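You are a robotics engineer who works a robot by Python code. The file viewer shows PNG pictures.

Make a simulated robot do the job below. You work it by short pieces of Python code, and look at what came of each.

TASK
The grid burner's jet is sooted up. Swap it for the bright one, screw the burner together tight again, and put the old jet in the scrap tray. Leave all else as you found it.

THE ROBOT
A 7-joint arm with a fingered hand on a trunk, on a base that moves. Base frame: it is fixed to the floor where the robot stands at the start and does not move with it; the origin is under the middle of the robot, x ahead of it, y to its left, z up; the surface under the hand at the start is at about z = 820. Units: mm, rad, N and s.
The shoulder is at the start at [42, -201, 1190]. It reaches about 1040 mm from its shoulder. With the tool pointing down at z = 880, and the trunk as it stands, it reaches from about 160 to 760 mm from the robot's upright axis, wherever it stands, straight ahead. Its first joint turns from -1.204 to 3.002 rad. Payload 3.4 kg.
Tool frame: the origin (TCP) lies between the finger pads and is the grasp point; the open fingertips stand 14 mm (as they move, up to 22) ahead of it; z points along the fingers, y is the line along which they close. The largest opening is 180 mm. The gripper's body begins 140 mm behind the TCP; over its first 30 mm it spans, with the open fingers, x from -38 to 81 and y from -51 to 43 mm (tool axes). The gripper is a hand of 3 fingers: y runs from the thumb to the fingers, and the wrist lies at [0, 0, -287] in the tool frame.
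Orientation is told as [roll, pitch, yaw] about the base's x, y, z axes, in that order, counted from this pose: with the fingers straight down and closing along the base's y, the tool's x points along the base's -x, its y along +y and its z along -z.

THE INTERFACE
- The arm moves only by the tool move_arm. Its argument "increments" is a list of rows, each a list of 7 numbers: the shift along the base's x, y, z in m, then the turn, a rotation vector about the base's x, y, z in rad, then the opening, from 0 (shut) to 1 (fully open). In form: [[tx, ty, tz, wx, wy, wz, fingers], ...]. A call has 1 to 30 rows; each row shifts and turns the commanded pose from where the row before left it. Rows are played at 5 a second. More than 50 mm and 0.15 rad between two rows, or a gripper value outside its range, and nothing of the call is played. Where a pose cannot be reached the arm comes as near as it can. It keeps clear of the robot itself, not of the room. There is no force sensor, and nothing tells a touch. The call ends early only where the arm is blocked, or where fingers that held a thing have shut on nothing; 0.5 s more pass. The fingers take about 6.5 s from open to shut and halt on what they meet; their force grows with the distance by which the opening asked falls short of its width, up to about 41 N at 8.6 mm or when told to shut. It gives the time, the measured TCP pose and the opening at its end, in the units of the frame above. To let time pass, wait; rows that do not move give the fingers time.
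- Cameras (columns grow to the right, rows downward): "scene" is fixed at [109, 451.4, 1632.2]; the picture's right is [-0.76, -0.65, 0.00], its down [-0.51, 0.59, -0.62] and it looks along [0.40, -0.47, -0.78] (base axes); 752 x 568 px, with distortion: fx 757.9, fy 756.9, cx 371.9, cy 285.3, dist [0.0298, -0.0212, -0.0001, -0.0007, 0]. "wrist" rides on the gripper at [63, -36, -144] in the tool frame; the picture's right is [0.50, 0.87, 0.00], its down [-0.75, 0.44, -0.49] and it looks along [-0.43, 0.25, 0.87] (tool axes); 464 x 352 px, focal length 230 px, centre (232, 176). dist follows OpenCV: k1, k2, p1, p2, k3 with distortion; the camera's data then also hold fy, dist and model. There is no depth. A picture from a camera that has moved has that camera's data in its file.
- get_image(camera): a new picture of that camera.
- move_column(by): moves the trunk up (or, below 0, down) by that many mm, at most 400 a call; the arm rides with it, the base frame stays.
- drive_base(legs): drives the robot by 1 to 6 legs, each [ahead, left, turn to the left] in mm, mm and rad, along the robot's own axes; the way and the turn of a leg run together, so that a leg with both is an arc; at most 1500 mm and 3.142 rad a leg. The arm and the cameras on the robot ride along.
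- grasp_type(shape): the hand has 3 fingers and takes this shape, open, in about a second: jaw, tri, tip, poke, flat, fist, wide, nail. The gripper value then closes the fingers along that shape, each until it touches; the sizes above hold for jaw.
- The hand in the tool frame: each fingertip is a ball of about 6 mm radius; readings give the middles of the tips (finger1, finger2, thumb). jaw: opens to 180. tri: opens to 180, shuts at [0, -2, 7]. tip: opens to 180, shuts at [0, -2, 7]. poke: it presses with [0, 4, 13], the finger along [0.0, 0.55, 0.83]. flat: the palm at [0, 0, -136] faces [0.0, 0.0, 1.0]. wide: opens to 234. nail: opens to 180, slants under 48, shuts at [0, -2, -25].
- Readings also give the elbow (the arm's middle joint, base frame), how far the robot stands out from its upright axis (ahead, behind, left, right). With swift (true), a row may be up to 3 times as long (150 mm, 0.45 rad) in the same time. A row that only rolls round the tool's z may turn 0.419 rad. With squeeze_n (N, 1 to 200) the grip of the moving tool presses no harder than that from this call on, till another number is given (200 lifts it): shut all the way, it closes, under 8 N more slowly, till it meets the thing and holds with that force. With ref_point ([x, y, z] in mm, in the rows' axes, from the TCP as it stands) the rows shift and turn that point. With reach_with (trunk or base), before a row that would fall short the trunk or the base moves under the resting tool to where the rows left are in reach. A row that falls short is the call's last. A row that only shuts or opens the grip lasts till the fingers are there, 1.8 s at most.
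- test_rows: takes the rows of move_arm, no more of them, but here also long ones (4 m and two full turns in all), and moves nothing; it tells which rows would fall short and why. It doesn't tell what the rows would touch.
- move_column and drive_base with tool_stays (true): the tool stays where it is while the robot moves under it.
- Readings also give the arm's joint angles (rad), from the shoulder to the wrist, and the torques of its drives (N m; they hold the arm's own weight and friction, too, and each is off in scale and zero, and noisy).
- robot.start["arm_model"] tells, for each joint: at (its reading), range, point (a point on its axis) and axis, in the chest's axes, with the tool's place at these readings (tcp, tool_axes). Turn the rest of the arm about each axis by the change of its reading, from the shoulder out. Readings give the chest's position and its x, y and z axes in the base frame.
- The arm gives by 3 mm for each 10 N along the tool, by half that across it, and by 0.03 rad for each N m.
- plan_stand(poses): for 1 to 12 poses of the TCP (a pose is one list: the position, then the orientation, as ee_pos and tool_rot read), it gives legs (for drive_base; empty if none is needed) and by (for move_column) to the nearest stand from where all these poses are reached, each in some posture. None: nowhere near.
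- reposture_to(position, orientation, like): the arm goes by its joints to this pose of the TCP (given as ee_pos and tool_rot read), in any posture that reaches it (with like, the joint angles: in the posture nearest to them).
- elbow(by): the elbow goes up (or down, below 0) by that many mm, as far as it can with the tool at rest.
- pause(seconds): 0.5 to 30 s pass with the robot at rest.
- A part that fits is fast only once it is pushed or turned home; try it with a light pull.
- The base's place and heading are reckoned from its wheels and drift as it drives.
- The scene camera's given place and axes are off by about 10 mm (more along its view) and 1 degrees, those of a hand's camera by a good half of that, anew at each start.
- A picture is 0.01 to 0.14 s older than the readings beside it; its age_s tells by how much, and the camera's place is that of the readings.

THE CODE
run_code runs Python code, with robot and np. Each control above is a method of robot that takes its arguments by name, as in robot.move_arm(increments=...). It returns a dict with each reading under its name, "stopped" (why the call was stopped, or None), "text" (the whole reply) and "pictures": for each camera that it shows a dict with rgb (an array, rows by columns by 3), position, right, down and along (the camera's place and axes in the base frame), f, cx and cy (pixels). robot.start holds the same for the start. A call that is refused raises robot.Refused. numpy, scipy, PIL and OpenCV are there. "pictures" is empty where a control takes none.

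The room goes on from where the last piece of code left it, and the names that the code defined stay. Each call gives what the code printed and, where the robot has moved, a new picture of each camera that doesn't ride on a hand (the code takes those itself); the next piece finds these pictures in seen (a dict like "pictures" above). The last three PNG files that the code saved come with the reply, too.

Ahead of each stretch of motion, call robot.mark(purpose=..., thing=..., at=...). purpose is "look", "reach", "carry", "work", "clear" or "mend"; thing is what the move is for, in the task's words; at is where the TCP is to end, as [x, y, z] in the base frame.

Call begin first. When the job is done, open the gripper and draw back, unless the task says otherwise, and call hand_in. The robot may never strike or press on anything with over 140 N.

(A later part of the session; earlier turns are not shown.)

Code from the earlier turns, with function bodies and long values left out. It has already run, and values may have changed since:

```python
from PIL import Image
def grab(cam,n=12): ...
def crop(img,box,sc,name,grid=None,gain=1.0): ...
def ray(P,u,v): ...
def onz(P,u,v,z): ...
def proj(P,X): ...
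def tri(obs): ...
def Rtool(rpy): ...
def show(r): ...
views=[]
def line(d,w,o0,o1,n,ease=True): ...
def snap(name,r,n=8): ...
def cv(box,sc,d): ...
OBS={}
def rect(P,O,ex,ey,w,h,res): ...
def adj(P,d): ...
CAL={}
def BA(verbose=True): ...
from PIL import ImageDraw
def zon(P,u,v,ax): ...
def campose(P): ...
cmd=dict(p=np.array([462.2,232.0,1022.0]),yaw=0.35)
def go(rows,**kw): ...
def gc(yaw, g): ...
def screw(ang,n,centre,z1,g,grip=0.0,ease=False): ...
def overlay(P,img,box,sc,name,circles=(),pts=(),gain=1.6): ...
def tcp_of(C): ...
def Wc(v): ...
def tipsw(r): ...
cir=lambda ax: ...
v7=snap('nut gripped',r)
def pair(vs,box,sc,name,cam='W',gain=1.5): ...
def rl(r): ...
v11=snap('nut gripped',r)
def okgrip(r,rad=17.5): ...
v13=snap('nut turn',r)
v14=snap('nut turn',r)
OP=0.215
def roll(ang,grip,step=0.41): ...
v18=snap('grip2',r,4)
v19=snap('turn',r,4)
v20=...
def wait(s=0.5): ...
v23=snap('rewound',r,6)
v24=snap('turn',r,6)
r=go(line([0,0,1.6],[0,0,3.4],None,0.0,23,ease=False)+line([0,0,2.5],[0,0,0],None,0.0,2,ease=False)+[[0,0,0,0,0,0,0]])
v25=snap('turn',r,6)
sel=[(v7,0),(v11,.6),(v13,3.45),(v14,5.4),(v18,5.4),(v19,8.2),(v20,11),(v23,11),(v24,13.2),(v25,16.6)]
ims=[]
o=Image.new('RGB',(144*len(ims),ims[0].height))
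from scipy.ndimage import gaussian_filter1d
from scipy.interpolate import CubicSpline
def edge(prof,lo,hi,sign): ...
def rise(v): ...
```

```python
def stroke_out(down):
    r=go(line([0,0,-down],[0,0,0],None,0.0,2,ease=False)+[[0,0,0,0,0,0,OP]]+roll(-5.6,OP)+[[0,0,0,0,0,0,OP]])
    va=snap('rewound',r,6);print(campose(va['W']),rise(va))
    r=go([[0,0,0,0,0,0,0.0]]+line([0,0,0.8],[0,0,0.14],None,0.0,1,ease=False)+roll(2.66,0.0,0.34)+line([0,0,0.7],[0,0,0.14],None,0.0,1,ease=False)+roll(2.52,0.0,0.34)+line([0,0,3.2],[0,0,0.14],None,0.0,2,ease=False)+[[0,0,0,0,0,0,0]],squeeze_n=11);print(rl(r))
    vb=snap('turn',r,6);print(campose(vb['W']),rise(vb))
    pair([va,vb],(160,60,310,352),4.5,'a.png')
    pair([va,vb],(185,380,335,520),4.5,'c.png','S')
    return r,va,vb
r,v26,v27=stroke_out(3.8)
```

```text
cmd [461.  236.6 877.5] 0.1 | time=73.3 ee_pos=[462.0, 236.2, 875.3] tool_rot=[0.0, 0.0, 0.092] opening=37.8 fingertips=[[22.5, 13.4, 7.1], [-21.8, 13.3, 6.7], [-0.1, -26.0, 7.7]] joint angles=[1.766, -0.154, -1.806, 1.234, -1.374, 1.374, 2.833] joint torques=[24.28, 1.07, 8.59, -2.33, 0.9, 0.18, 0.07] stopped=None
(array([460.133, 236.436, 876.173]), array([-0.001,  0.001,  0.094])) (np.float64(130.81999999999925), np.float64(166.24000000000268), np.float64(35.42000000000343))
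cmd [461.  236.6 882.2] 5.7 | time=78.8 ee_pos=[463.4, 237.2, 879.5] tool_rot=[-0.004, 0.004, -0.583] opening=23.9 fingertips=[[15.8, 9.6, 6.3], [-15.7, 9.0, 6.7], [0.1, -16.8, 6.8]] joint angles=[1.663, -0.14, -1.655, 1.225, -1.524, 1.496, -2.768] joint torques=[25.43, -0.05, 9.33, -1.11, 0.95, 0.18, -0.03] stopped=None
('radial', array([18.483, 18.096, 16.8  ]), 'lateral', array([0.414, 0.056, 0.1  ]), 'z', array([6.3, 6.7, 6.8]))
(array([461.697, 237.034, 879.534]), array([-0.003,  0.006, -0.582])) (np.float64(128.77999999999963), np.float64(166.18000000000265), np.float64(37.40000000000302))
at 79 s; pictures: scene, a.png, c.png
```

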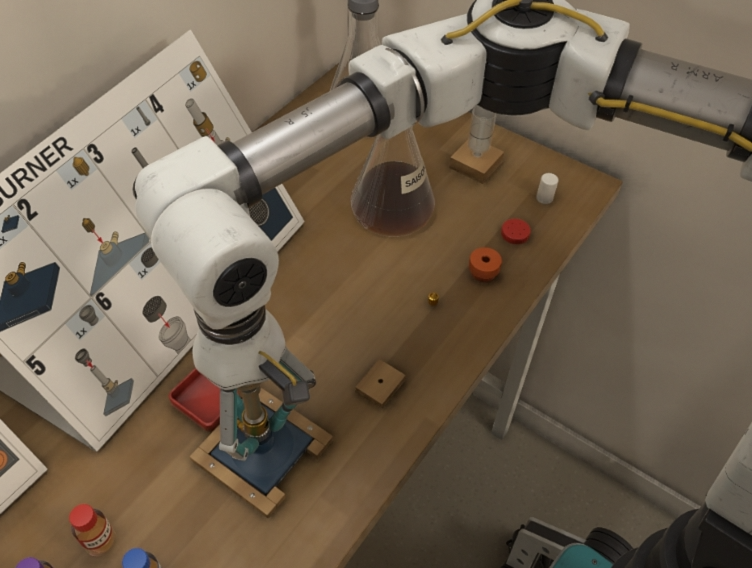

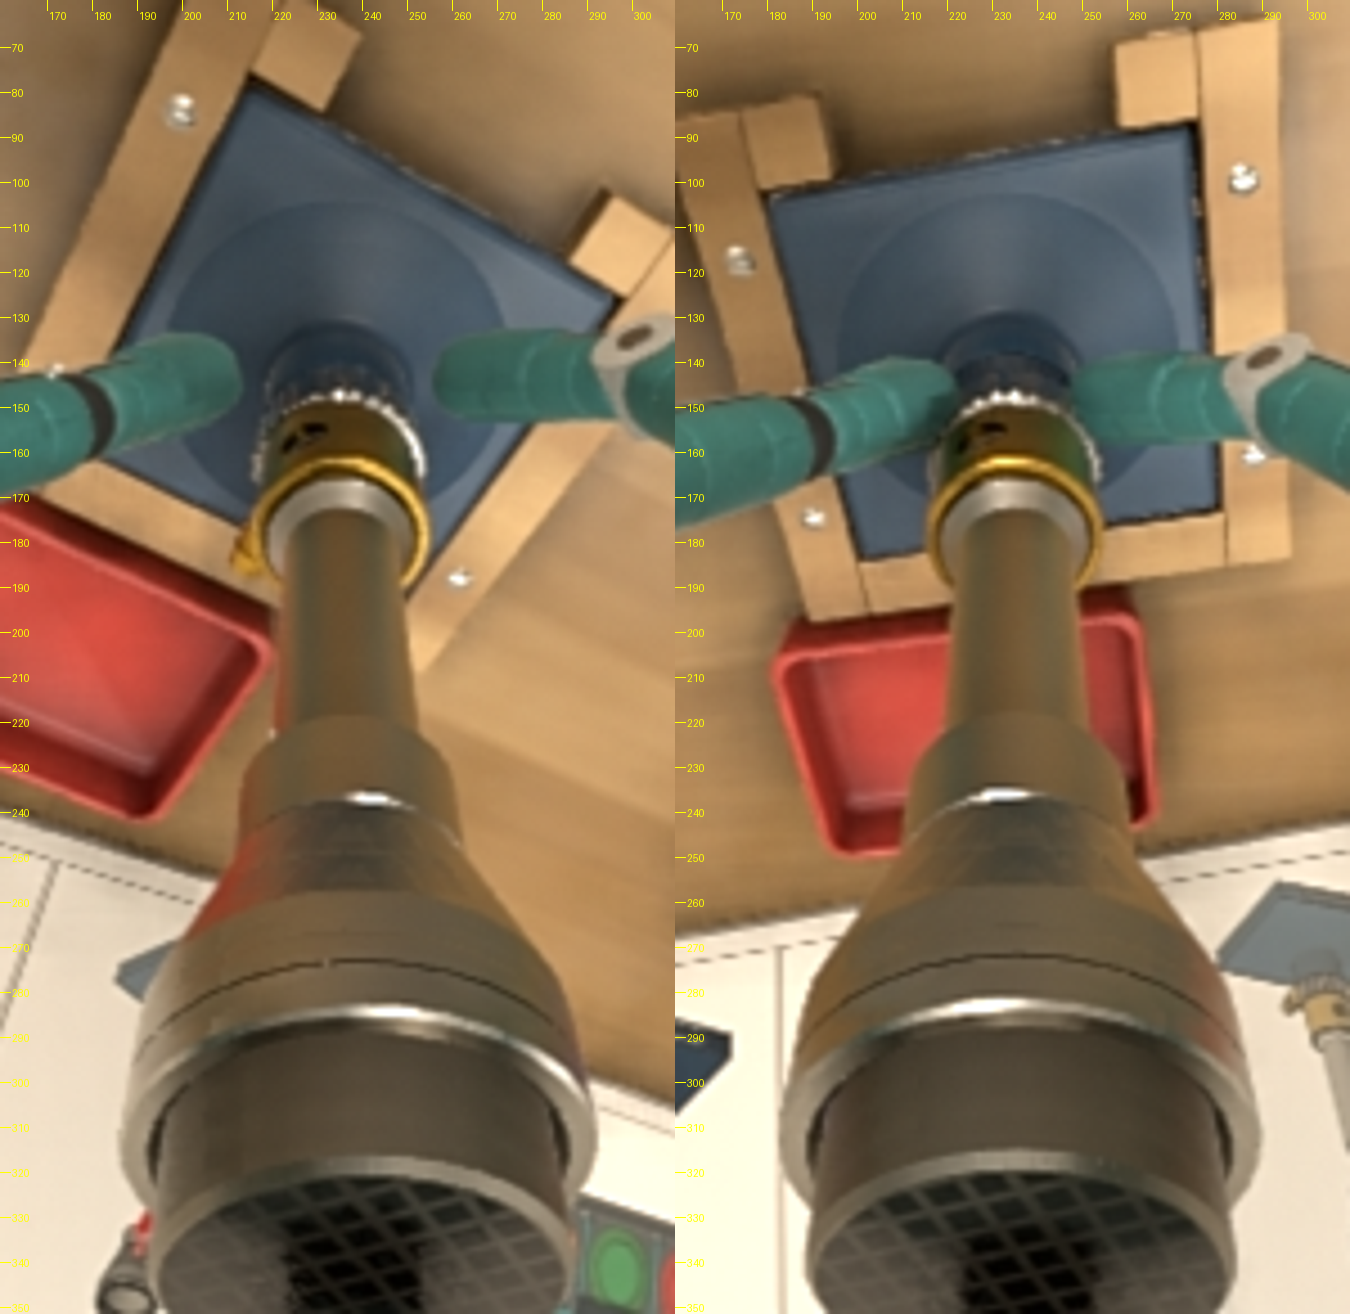

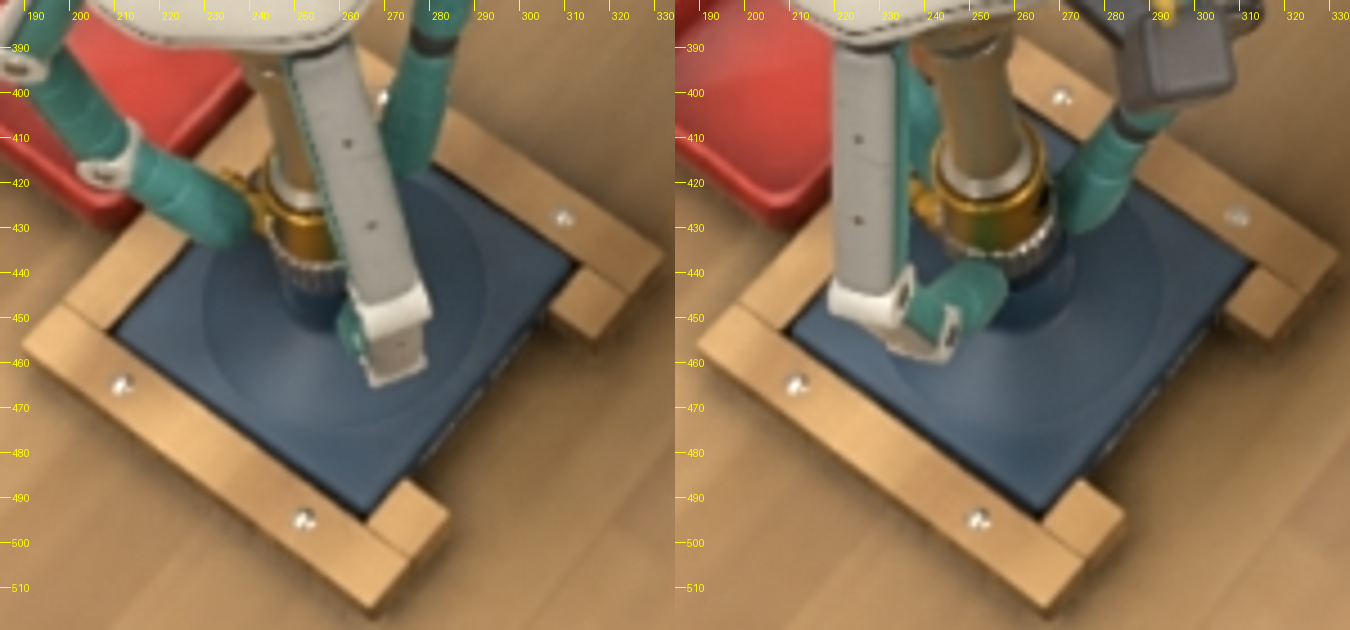

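```python
def vi(v): return [i for i,w in enumerate(views) if w is v][0]
OBS[vi(v20)]=cv((160,60),4.5,dict(sB=(60,270),sA=(134,530),sD=(576,184),sC=(588,466),fC=(625,570),fD=(614,23),iD=(532,124),iA=(182,573),iC=(555,524),iB=(80,198)))
OBS[vi(v24)]=cv((10,60),4.5,dict(sA=(1194,131),sC=(724,345),sD=(862,570),iA=(1131,79),iC=(722,272),fD=(888,668),iD=(917,600),gB=(1225,544)))
OBS[vi(v23)]=cv((160,60),4.5,dict(sB=(185,109),sD=(461,582),iB=(254,71),gD=(620,197)))
BA();CS=CAL['C']['S']
for k in ['iA','iB','iC','iD','grid','hole','jet','pB','pA']: print(k,CAL['X'][k])
robot.mark(purpose='carry',thing='burner barrel',at=[462,237,925])
r=go(line([-0.6,0,45],[0,0,0],None,0.0,9));print(rl(r))
v28=snap('lifted',r,8)
pair([v27,v28],(160,60,310,352),4.5,'a.png')
crop(v28['S']['rgb'],(205,380,315,480),10,'c.png',10,1.6)
from scipy.ndimage import gaussian_filter
def hp(a):
    g=a.mean(2);return gaussian_filter(g,1.2)-gaussian_filter(g,6)
def zscan(P,Q,x0,y0,w,h,zs=np.arange(812,829,1.)):
    out=[]
    for z in zs:
        a,b=[hp(rect(c,np.array([x0,y0,z]),np.array([1.,0,0]),np.array([0,1.,0]),w,h,1.0))[6:-6,6:-6] for c in (P,Q)]
        out.append(np.corrcoef(a.ravel(),b.ravel())[0,1])
    k=int(np.argmax(out));return zs[k],np.round(out,2)
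print(zscan(CS,CAL['C'][0],450,-30,170,180))
print(zscan(CS,CAL['C'][1],470,80,130,80))
print(zscan(CS,CAL['C'][5],360,115,130,50))
```

```text
rms 7.2139850408632356
scene [-8.425 -1.047  7.039] [ -9.242   5.355 -11.166] sd [3.037 2.491 1.847] [3.205 3.956 2.754]
wrist [ -0.913   2.121 -13.625] [ 0.646 -3.416  7.535] sd [0.604 0.715 0.971] [2.796 2.51  3.963]
1 [0.205 0.138 0.103] [-1.117  0.405 -0.018]
0 [-0.179  0.056  0.468] [-0.14  -1.424  0.964]
2 [ 0.143 -0.119  0.23 ] [0.795 0.78  1.023]
5 [ 0.252 -0.098 -0.673] [ 0.521 -0.327 -0.111]
21 [-0.05   0.341  0.24 ] [-0.948 -0.105  0.447]
25 [-0.334 -0.235 -0.356] [ 0.127 -0.386 -0.134]
24 [ 0.283 -0.966 -0.721] [ 1.761  1.274 -1.634]
iA [507.297 198.479 829.637]
iB [422.78  191.016 829.659]
iC [499.726 282.967 829.693]
iD [415.349 275.393 829.639]
grid [461.15  236.285 992.424]
hole [415.089  82.623 830.419]
jet [444.328 -58.145 832.13 ]
pB [599.466 362.797 823.613]
pA [672.942 -50.951 822.201]
cmd [460.4 236.6 927.2] 5.7 | time=80.9 ee_pos=[460.3, 236.2, 924.2] tool_rot=[-0.004, 0.004, -0.583] opening=23.9 fingertips=[[15.8, 9.6, 6.3], [-15.7, 9.0, 6.7], [0.1, -16.8, 6.8]] joint angles=[1.723, -0.136, -1.609, 1.23, -1.482, 1.553, -2.766] joint torques=[25.54, -0.19, 9.51, -1.9, 1.11, 0.24, 0.07] stopped=None
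('radial', array([18.483, 18.096, 16.8  ]), 'lateral', array([0.414, 0.056, 0.1  ]), 'z', array([6.3, 6.7, 6.8]))
(np.float64(817.0), array([0.59, 0.61, 0.62, 0.63, 0.63, 0.63, 0.63, 0.62, 0.61, 0.6 , 0.58,
       0.56, 0.54, 0.51, 0.49, 0.46, 0.44]))
(np.float64(819.0), array([0.68, 0.7 , 0.72, 0.74, 0.75, 0.76, 0.77, 0.77, 0.77, 0.76, 0.75,
       0.73, 0.71, 0.69, 0.66, 0.64, 0.61]))
(np.float64(819.0), array([-0.12, -0.  ,  0.16,  0.34,  0.52,  0.67,  0.76,  0.76,  0.67,
        0.52,  0.34,  0.14, -0.03, -0.16, -0.24, -0.28, -0.29]))
at 81 s; pictures: scene, a.png, c.png
```

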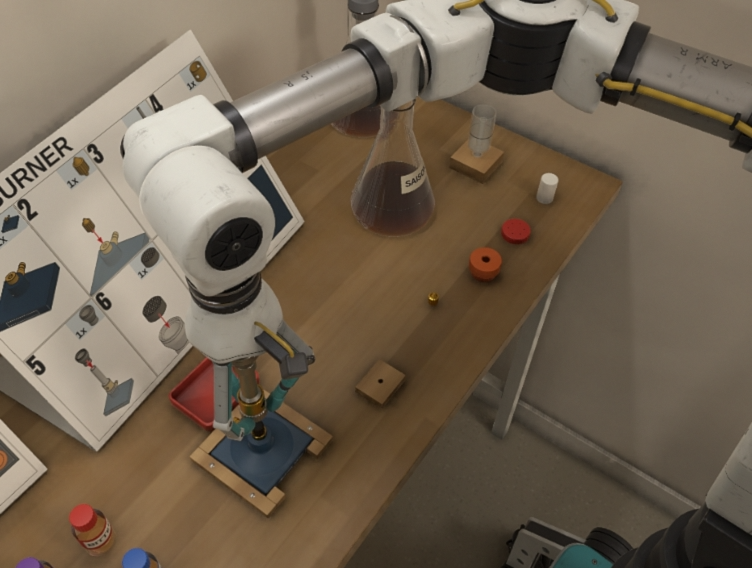

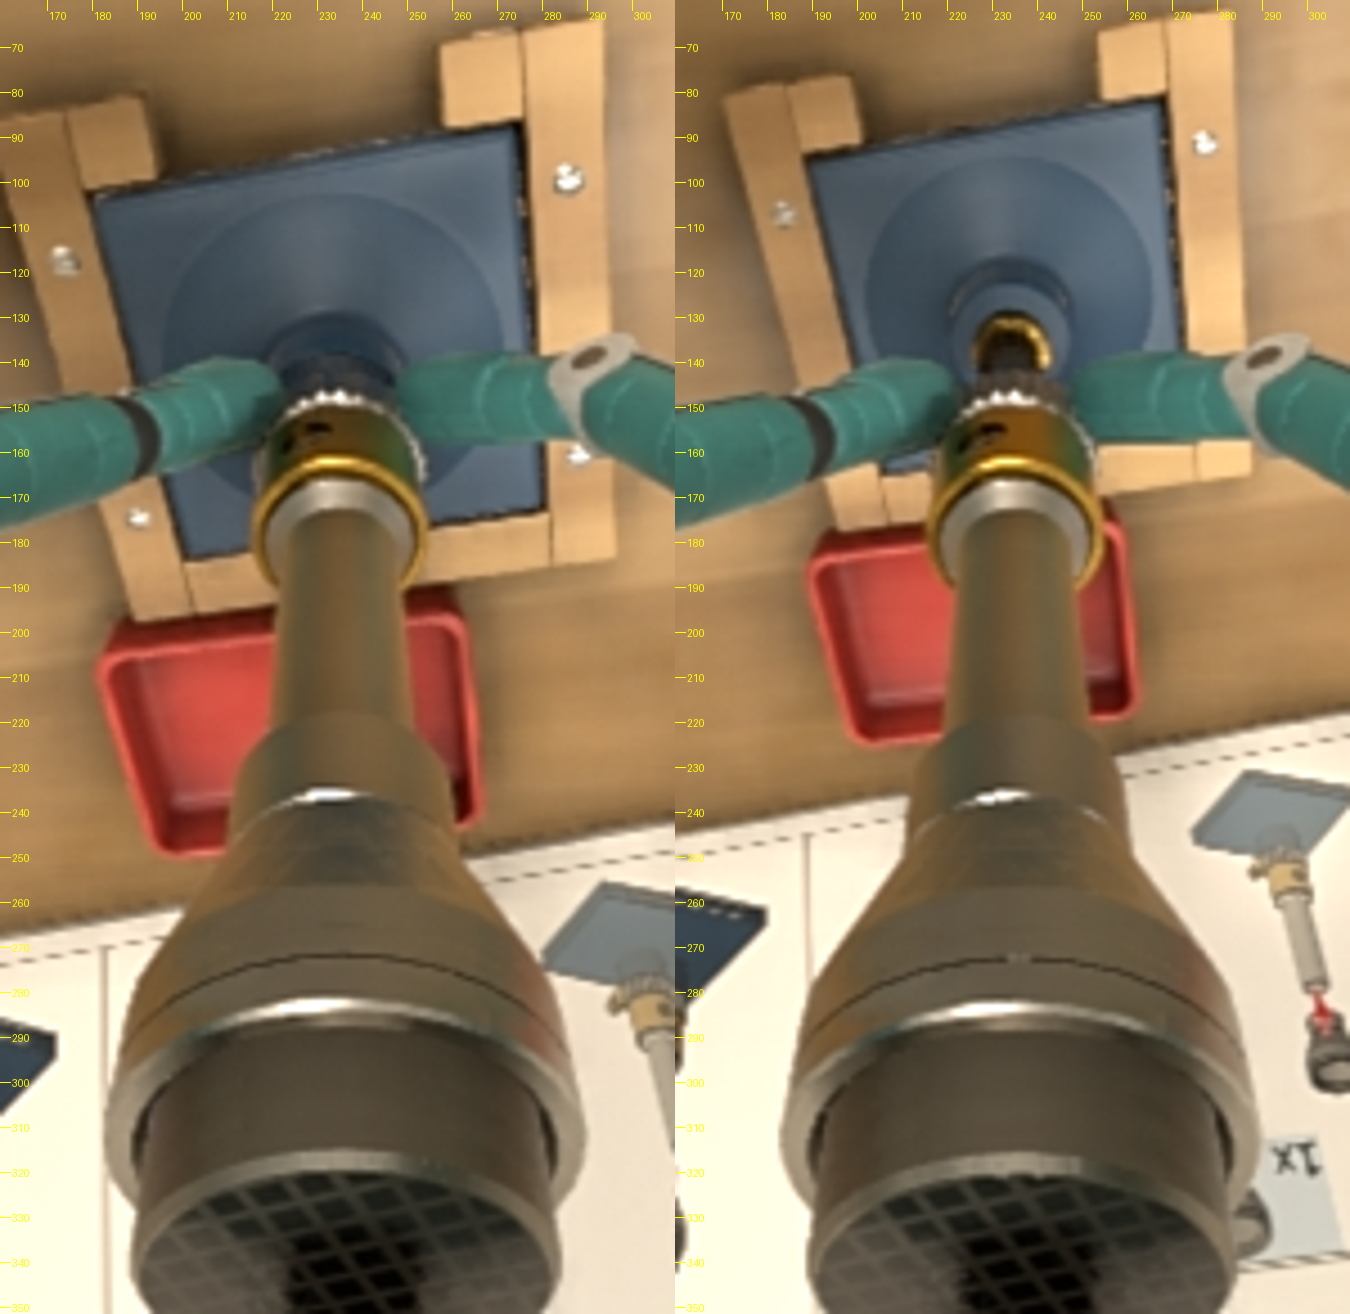

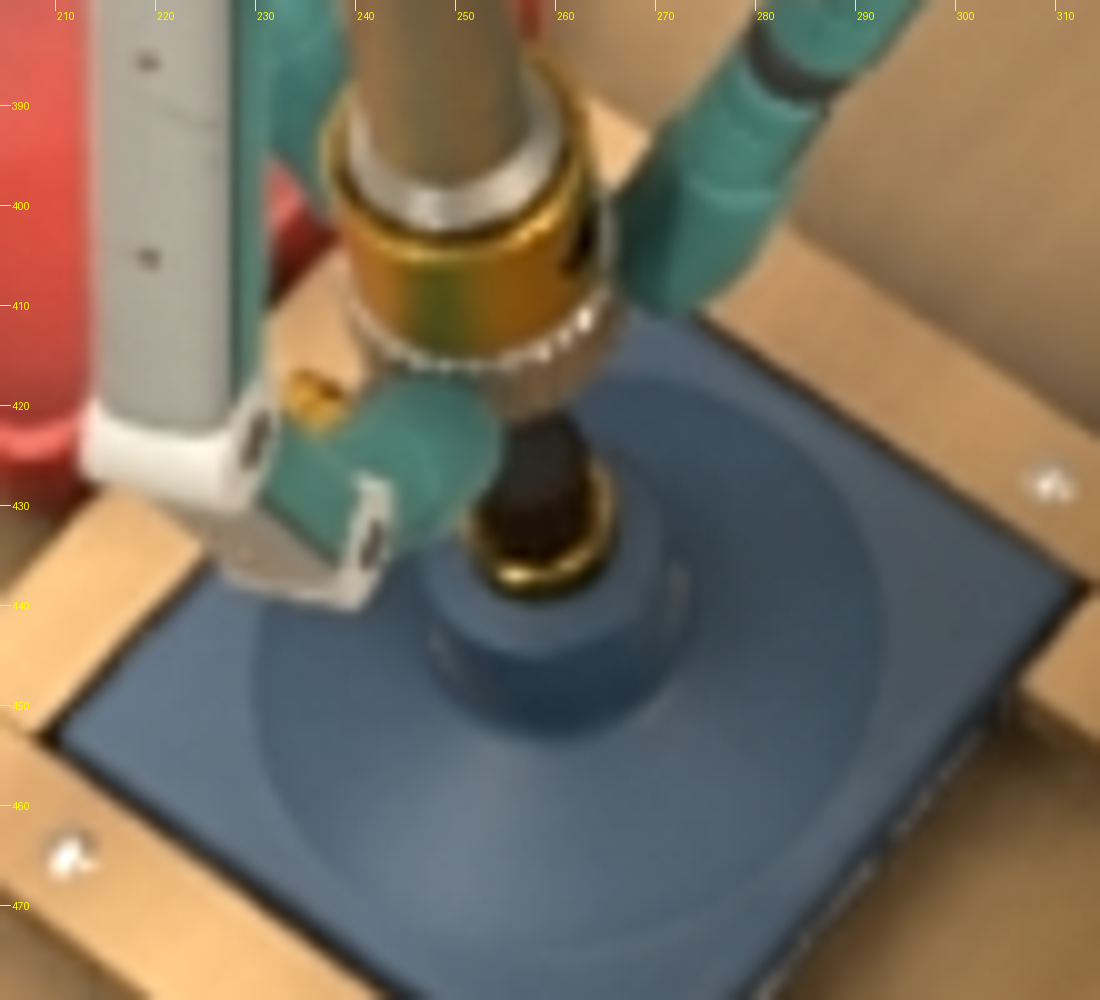

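```python
OBS[vi(v24)]['gD']=OBS[vi(v24)].pop('gB');BA();CS=CAL['C']['S']
cmd['p']=np.array([460.6,236.4,924.4])
from scipy.interpolate import BSpline
def curve(ctrl,dyaw,n,grip,deg=3,yawlin=True):
    P=np.array([cmd['p'].copy()]+[np.array(c,float) for c in ctrl]);k=min(deg,len(P)-1)
    kn=np.r_[[0]*k,np.linspace(0,1,len(P)-k+1),[1]*k];Q=BSpline(kn,P,k)(np.linspace(0,1,600))
    L=np.r_[0,np.cumsum(np.linalg.norm(np.diff(Q,axis=0),axis=1))]
    t=np.linspace(0,1,n+1);s=(1-np.cos(np.pi*t))/2*L[-1]
    X=np.stack([np.interp(s,L,Q[:,j]) for j in range(3)],1)
    w=np.ones(n);w[0]=w[-1]=0.5;w=w/w.sum()*dyaw
    g=grip if callable(grip) else (lambda i,x:grip)
    rows=[[*((X[i+1]-X[i])/1000).tolist(),0,0,float(w[i]),float(g(i,X[i+1]))] for i in range(n)]
    assert np.abs(w).max()<=0.15 and np.linalg.norm(np.diff(X,axis=0),axis=1).max()<50
    return rows,X
PARK=np.array([545.,70.])
robot.mark(purpose='carry',thing='burner barrel',at=[545,70,834])
rows,X=curve([(480,190,926),(535,85,915),(545,70,880),(545,70,840)],-2.5,19,0.0)
print(robot.test_rows(increments=rows)['text'])
r=go(rows);print(rl(r))
v29=snap('park',r,8);print(campose(v29['W']))
crop(v29['W']['rgb'],(0,0,464,352),2.5,'a.png',20,1.3)
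u,v_=proj(CS,[545,70,830]);crop(v29['S']['rgb'],(int(u)-55,int(v_)-60,int(u)+55,int(v_)+40),10,'c.png',10,1.6)
```

```text
rms 9.766733632463238
scene [-8.115 -1.158  7.141] [ -9.341   4.947 -11.329] sd [3.038 2.496 1.851] [3.215 3.959 2.752]
wrist [ -0.947   2.015 -13.591] [ 0.185 -3.421  7.468] sd [0.604 0.716 0.974] [2.801 2.509 3.973]
1 [0.208 0.093 0.097] [-1.01   0.52  -0.214]
0 [-0.17   0.025  0.474] [-0.02  -1.284  0.885]
2 [ 0.138 -0.14   0.249] [0.908 0.848 0.799]
5 [ 0.273 -0.077 -0.724] [ 0.525 -0.225 -0.21 ]
21 [0.007 0.377 0.142] [-0.887  0.027  0.372]
25 [-0.412 -0.145 -0.487] [-0.243 -0.849  0.637]
24 [ 0.198 -1.12  -0.431] [ 1.76   1.07  -1.793]
every row is in reach
fingertips at the last pose, as now bent (base frame): [[561.0, 62.0, 833.0], [530.0, 60.0, 833.0], [544.0, 87.0, 833.0]]
cmd [545.  70. 840.] 3.2 | time=85.2 ee_pos=[545.5, 70.1, 839.4] tool_rot=[-0.002, -0.001, -3.088] opening=24.3 fingertips=[[15.8, 9.6, 6.3], [-16.2, 9.2, 6.4], [0.1, -16.8, 6.8]] joint angles=[1.66, 0.236, -1.756, 1.372, -1.52, 1.396, -0.494] joint torques=[27.25, 0.02, 10.07, -1.12, 0.99, 0.08, 0.04] stopped=None
('radial', array([18.483, 18.629, 16.8  ]), 'lateral', array([0.414, 0.133, 0.1  ]), 'z', array([6.3, 6.4, 6.8]))
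(array([546.463,  69.672, 840.438]), array([-0.003, -0.004, -3.087]))
at 85 s; pictures: scene, a.png, c.png
```

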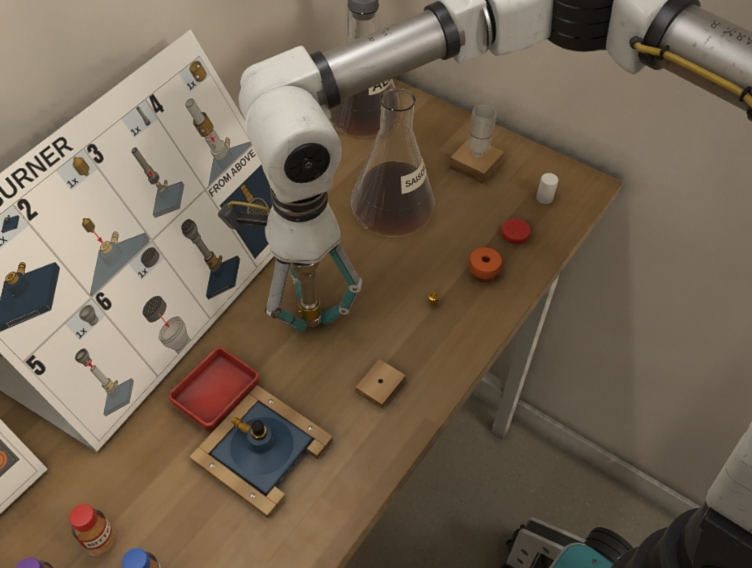

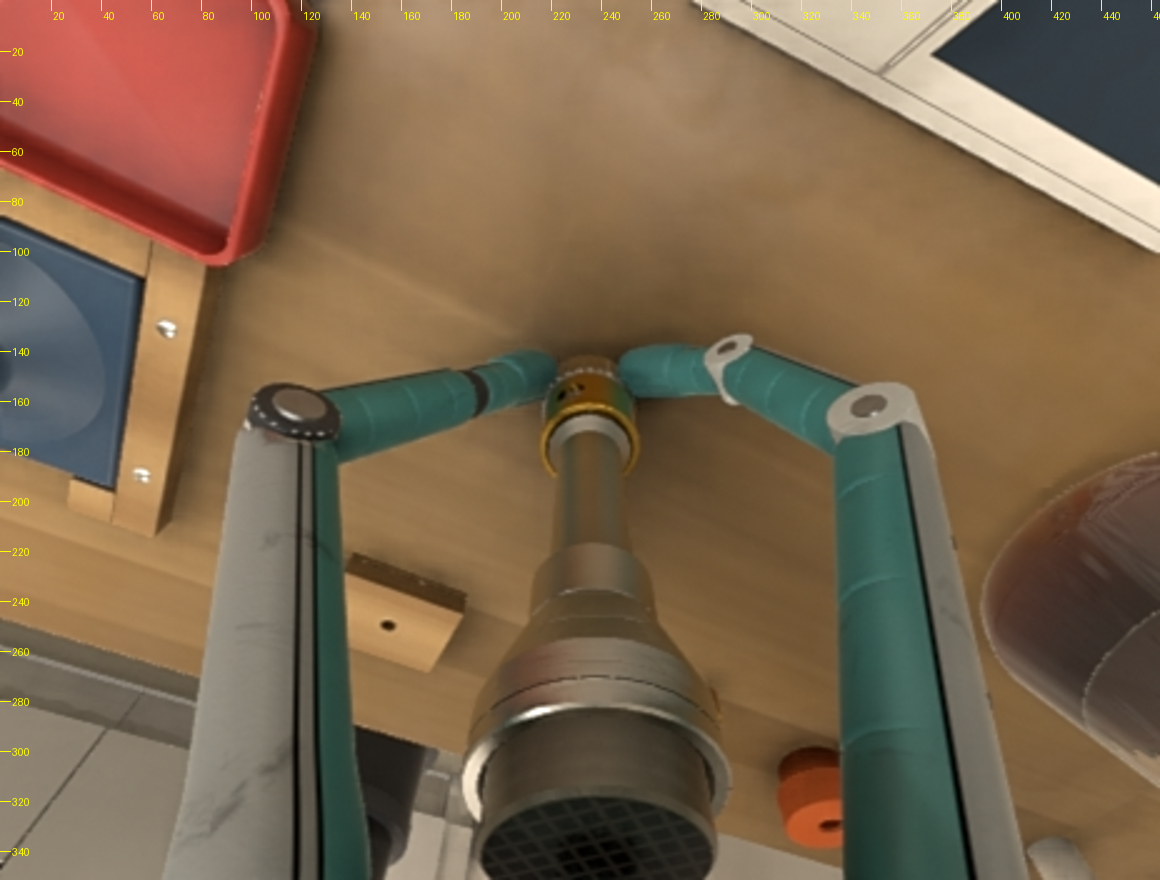

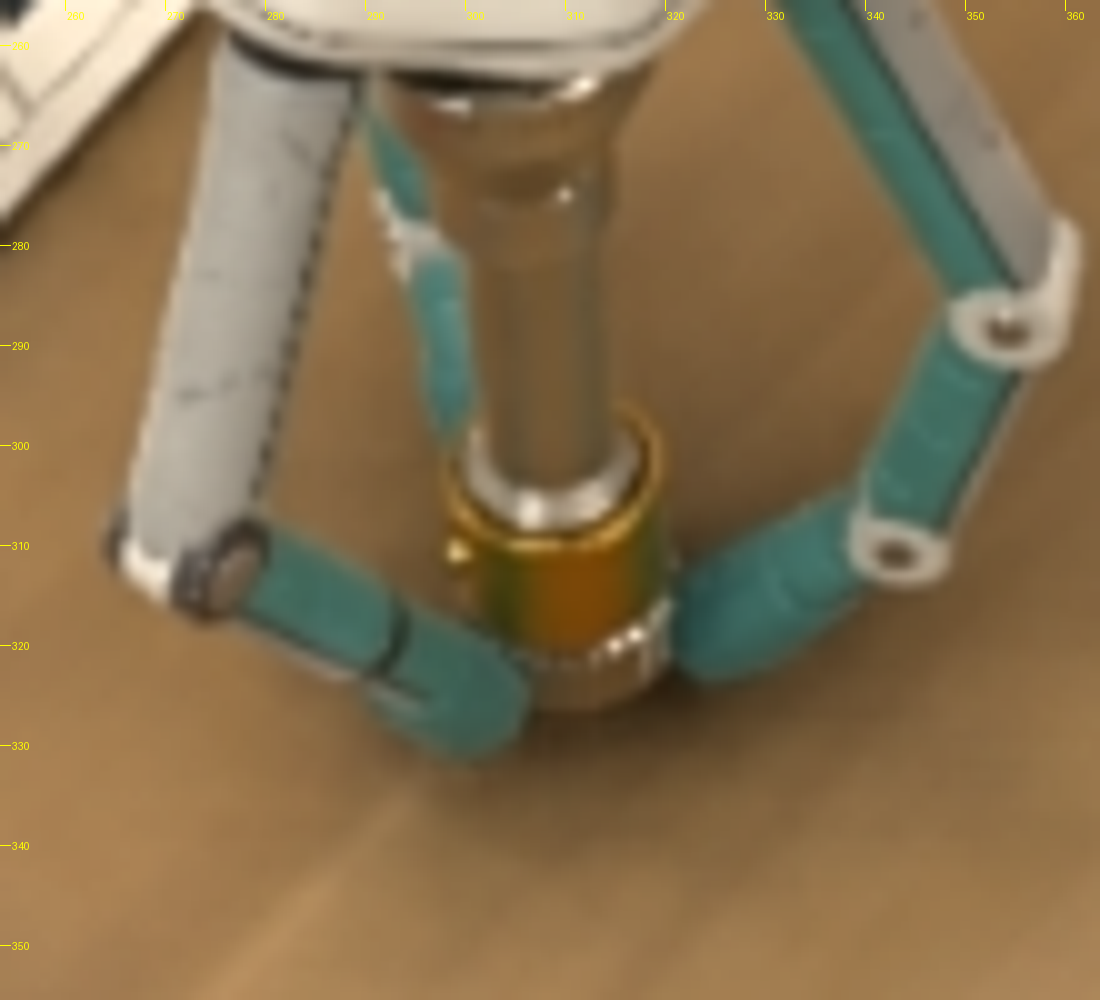

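```python
o=OBS[vi(v24)];print({k:np.round(proj(CAL['C'][vi(v24)],CAL['X'][k])-o[k],1) for k in o})
print({k:np.round(proj(CAL['C'][vi(v24)],CAL['X'][k]),1) for k in ['gB','gD']},o['gD'])
o=OBS[vi(v23)];print({k:np.round(proj(CAL['C'][vi(v23)],CAL['X'][k])-o[k],1) for k in o})
r=go(line([0,0,-7],[0,0,0],None,0.0,5)+[[0,0,0,0,0,0,0]]);print(rl(r))
v30=snap('park',r,8);print(campose(v30['W']))
pair([v29,v30],(160,110,310,352),4.5,'a.png')
crop(v30['S']['rgb'],(225,400,290,465),16,'c.png',10,1.9)
```

```text
{'sA': array([ 0.3, -0.5]), 'sC': array([ 0.1, -0.1]), 'sD': array([ 0.2, -0.2]), 'iA': array([-0.2,  0.1]), 'iC': array([ 0.3, -0.1]), 'fD': array([0.2, 0. ]), 'iD': array([-0. , -0.1]), 'gD': array([-49.6,  18.5])}
{'gB': array([282.2, 180.3]), 'gD': array([232.1, 198.9])} (281.72222222222223, 180.38888888888889)
{'sB': array([-0.4,  0.4]), 'sD': array([ 35.3, -46. ]), 'iB': array([-0.1, -0.1]), 'gD': array([-0.3,  0.3])}
cmd [545.  70. 833.] 3.2 | time=86.5 ee_pos=[545.7, 69.9, 834.3] tool_rot=[-0.002, -0.001, -3.087] opening=24.3 fingertips=[[15.8, 9.6, 6.3], [-16.2, 9.2, 6.4], [0.1, -16.8, 6.8]] joint angles=[1.651, 0.234, -1.759, 1.37, -1.527, 1.388, -0.494] joint torques=[26.63, 0.0, 8.95, -1.15, 0.72, 0.06, 0.02] stopped=None
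('radial', array([18.483, 18.629, 16.8  ]), 'lateral', array([0.414, 0.133, 0.1  ]), 'z', array([6.3, 6.4, 6.8]))
(array([545.306,  69.245, 833.347]), array([-0.005, -0.002, -3.086]))
at 87 s; pictures: scene, a.png, c.png
```

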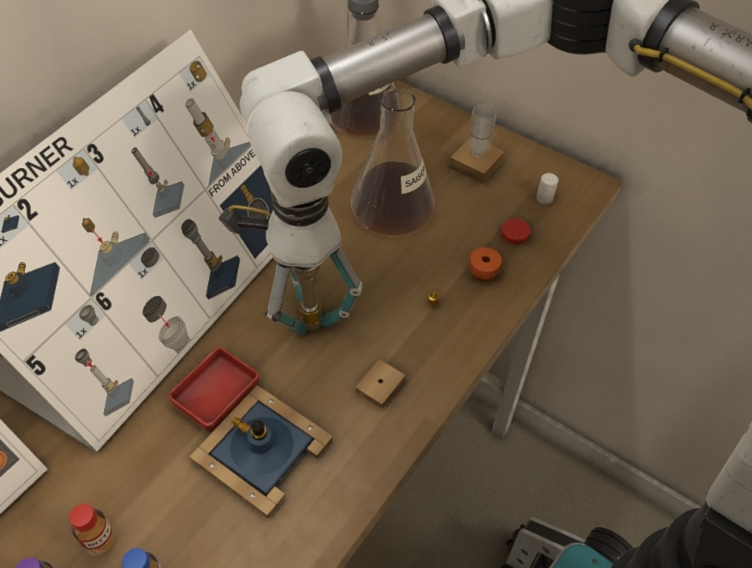

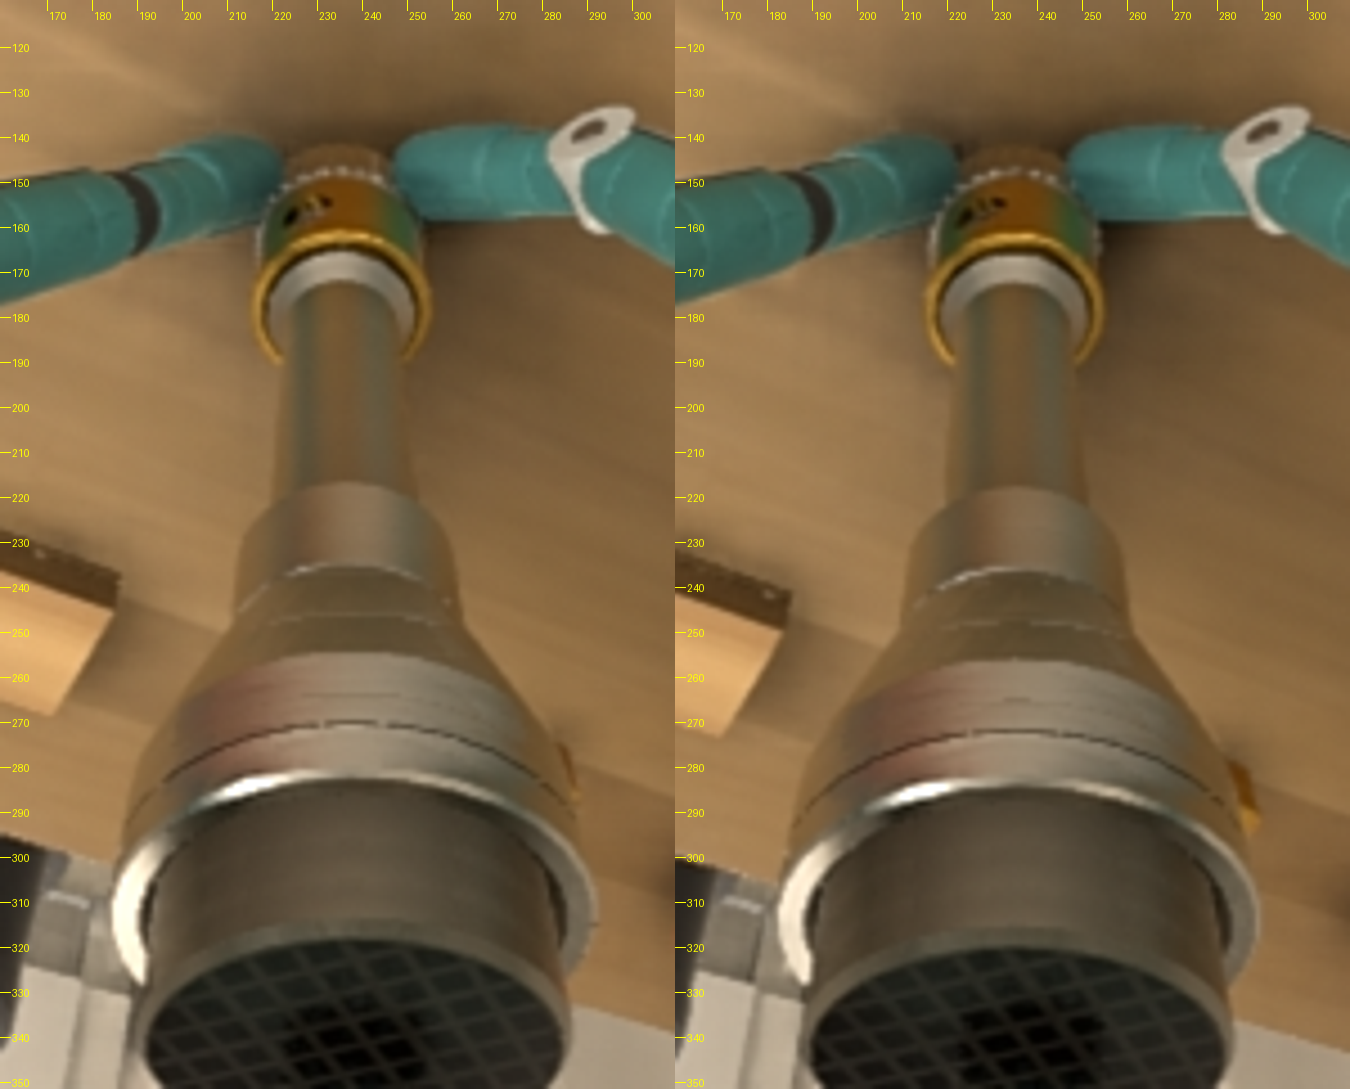

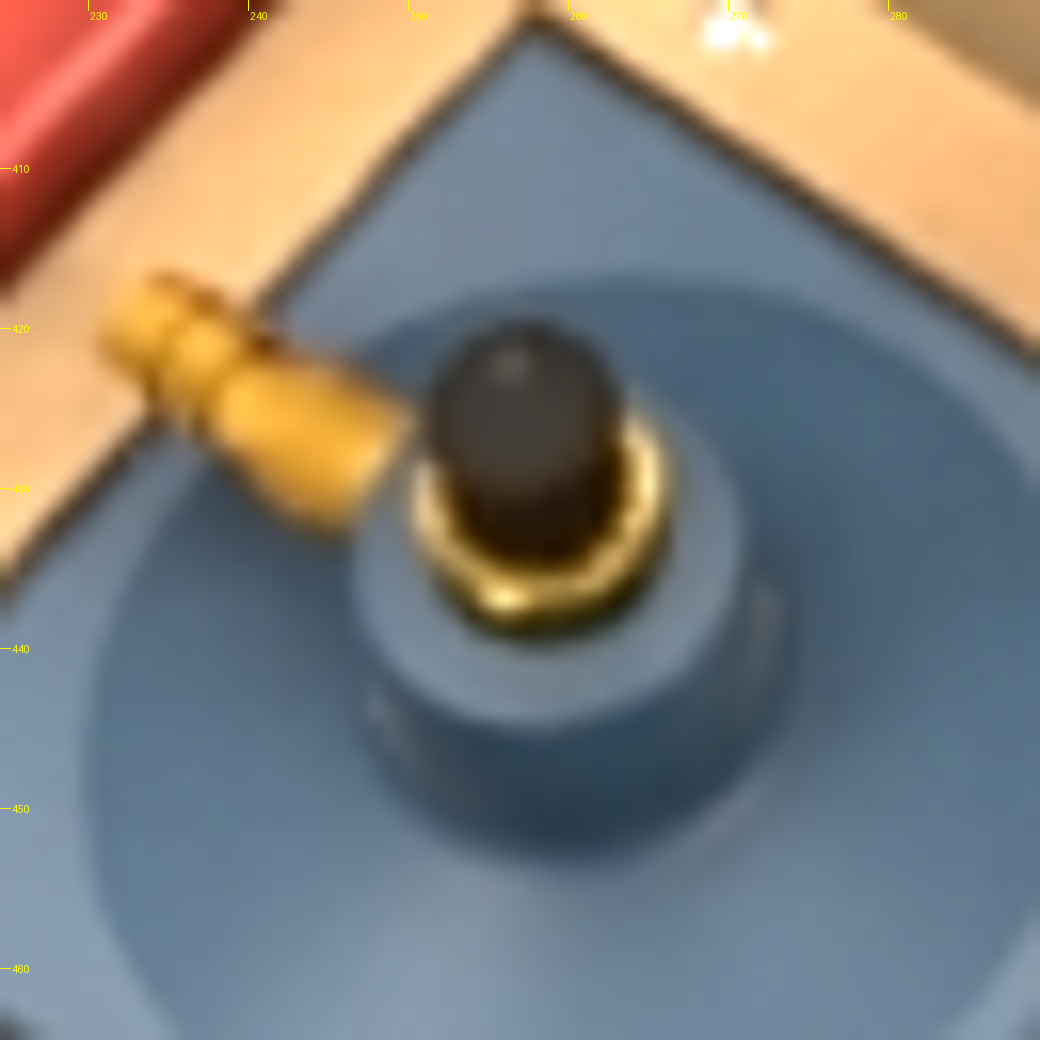

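```python
OBS[vi(v24)]['gB']=OBS[vi(v24)].pop('gD');OBS[vi(v23)]['sC']=OBS[vi(v23)].pop('sD')
OBS[vi(v29)]=cv((0,0),2.5,dict(sA=(166,329),sB=(141,475),hole=(388,625),q1=(931,54),iA=(145,277),iB=(114,491),fB=(156,536),bB=(429,672)))
BA();CS=CAL['C']['S']
AX=np.mean([CAL['X'][k][:2] for k in ('iA','iB','iC','iD')],0);print(AX)
for nm,(x,y,wd) in dict(boss=(547,548,392),spig=(537,497,255),sh=(524,405,195),tip=(513,360,30)).items():
    X,s=zon(CS,225+x/16-.5,400+y/16-.5,AX);print(nm,X,wd/16*s*0.975)
robot.mark(purpose='clear',thing='burner barrel',at=[545,70,990])
r=go([[0,0,0,0,0,0,0.22]]+[[0,0,0.002,0,0,0,0.33]])
v31=snap('let go',r,6)
pair([v30,v31],(160,110,310,352),4.5,'a.png')
```

```text
rms 0.530848896355946
scene [-8.176  0.247  6.404] [ -7.42    5.101 -11.538] sd [2.499 2.319 1.702] [2.937 3.117 2.442]
wrist [ -0.907   1.904 -13.808] [-0.2   -4.244  6.528] sd [0.552 0.661 0.901] [2.279 2.257 3.101]
1 [ 0.291  0.152 -0.023] [-0.865  0.516 -0.156]
0 [-0.157  0.055  0.307] [-0.056 -1.1    0.781]
2 [ 0.131 -0.157  0.313] [0.768 0.801 0.867]
5 [ 0.4   -0.199 -0.824] [ 0.922  0.291 -0.16 ]
21 [-0.01   0.443  0.305] [-1.083  0.063 -0.002]
25 [-0.093 -0.33  -0.376] [ 0.327  0.051 -0.425]
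24 [ 0.035 -0.749 -0.512] [1.291 0.082 0.066]
30 [-0.605 -0.149  0.063] [-0.25  -0.992 -0.439]
[461.494 236.822]
boss [461.375 236.634 859.133] 27.385852088311047
spig [461.316 236.541 866.692] 17.677962822879305
sh [461.036 236.1   879.886] 13.336362615850838
tip [461.062 236.141 886.385] 2.0379941747628436
cmd [545.  70. 835.] 3.2 | time=88.4 ee_pos=[545.6, 70.9, 834.3] tool_rot=[-0.002, -0.001, -3.087] opening=66.2 fingertips=[[35.8, 20.9, 7.0], [-34.6, 20.7, 7.4], [0.5, -36.3, 7.4]] joint angles=[1.653, 0.232, -1.758, 1.368, -1.525, 1.391, -0.496] joint torques=[27.04, -0.55, 9.42, -1.03, 0.86, 0.03, 0.06] stopped=None
at 88 s; pictures: scene, a.png
```

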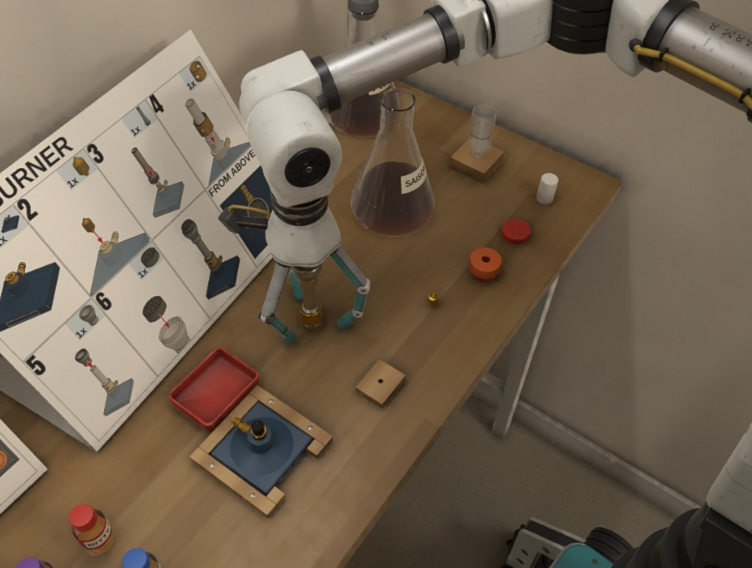

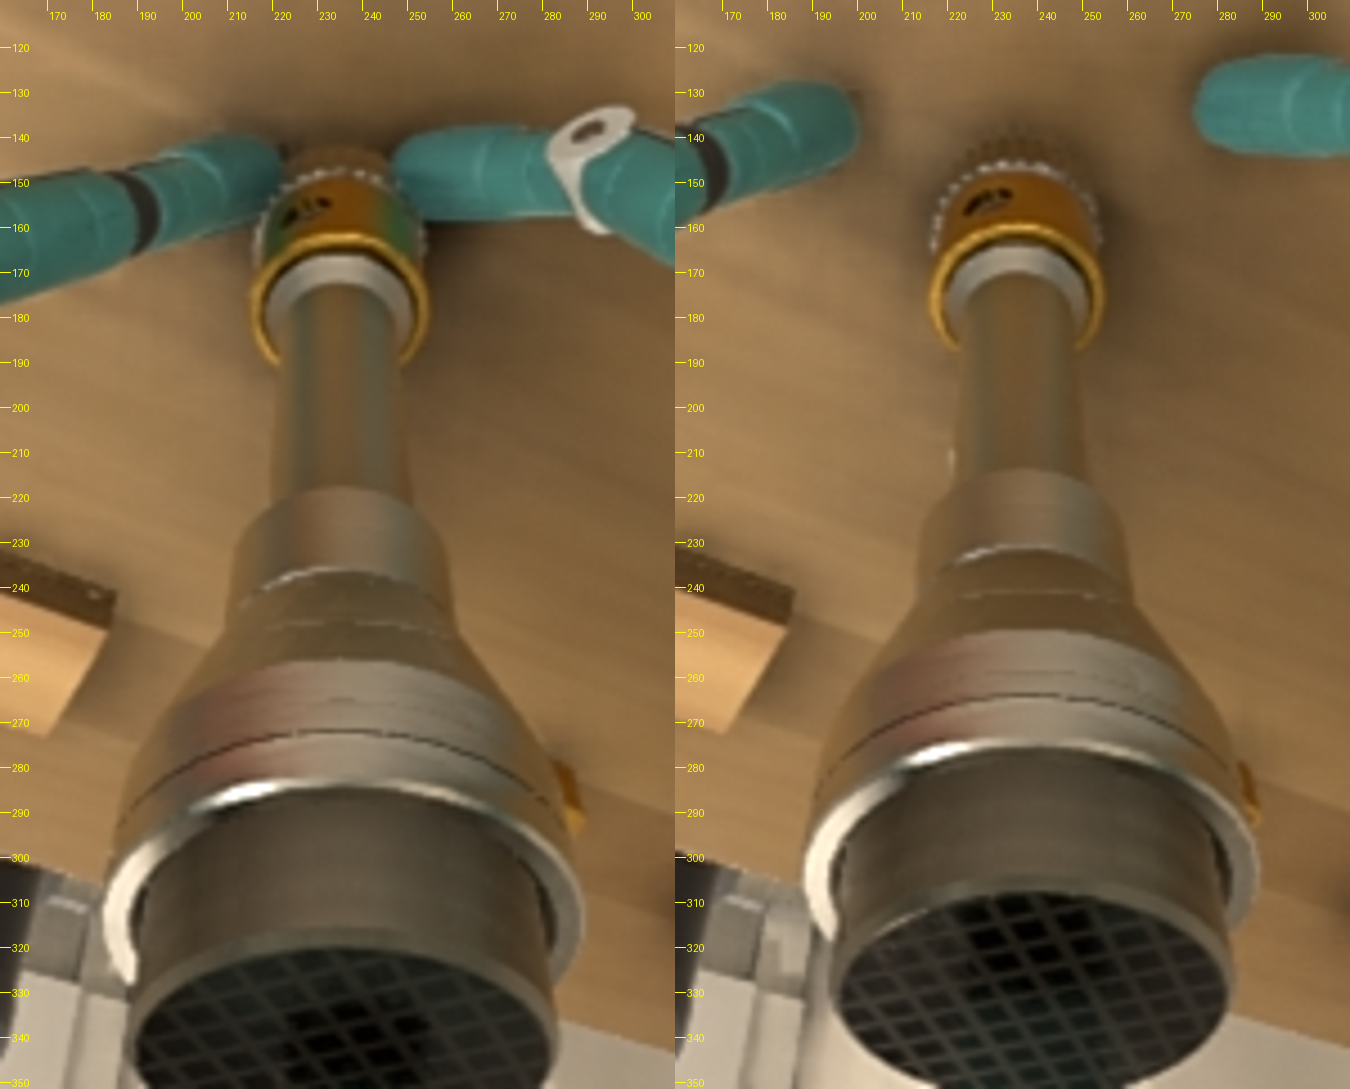

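```python
robot.mark(purpose='reach',thing='sooted jet',at=[461.4,236.7,882.5])
rows,X=curve([(545,70,900),(545,70,960),(545,70,1005),(505,150,1000),(461.2,236.6,960),(461.2,236.6,920),(461.2,236.6,895)],-3.1,28,lambda i,x:0.36 if x[1]<100 else 0.15)
print(np.round(X[8:18]))
r=go(rows)
v32=snap('over jet',r,8);print(campose(v32['W']))
cj=lambda ax:[((*ax,859.3),13.7),((*ax,867),8.6),((*ax,880),6.5),((*ax,886),1)]
overlay(Wc(v32),v32['W']['rgb'],(190,105,280,195),12,'a.png',cj(AX),tipsw(r))
overlay(CS,v32['S']['rgb'],(215,385,305,465),12,'c.png',cj(AX),tipsw(r))
```

```text
[[ 545.   70.  910.]
 [ 545.   70.  928.]
 [ 545.   70.  948.]
 [ 545.   70.  969.]
 [ 543.   75.  989.]
 [ 534.   92.  999.]
 [ 524.  112. 1001.]
 [ 514.  131.  999.]
 [ 505.  151.  994.]
 [ 495.  169.  988.]]
cmd [461.2 236.6 895. ] 0.1 | time=94.6 ee_pos=[461.0, 237.4, 894.0] tool_rot=[0.004, 0.003, 0.098] opening=25.8 fingertips=[[17.0, 10.2, 7.8], [-17.2, 9.7, 7.8], [-0.2, -20.9, 6.5]] joint angles=[1.834, -0.155, -1.847, 1.241, -1.29, 1.347, 2.813] joint torques=[24.13, 2.26, 9.01, -2.89, 0.76, 0.02, 0.05] stopped=None
(array([460.969, 235.493, 894.958]), array([0.003, 0.004, 0.097]))
at 95 s; pictures: scene, a.png, c.png
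```

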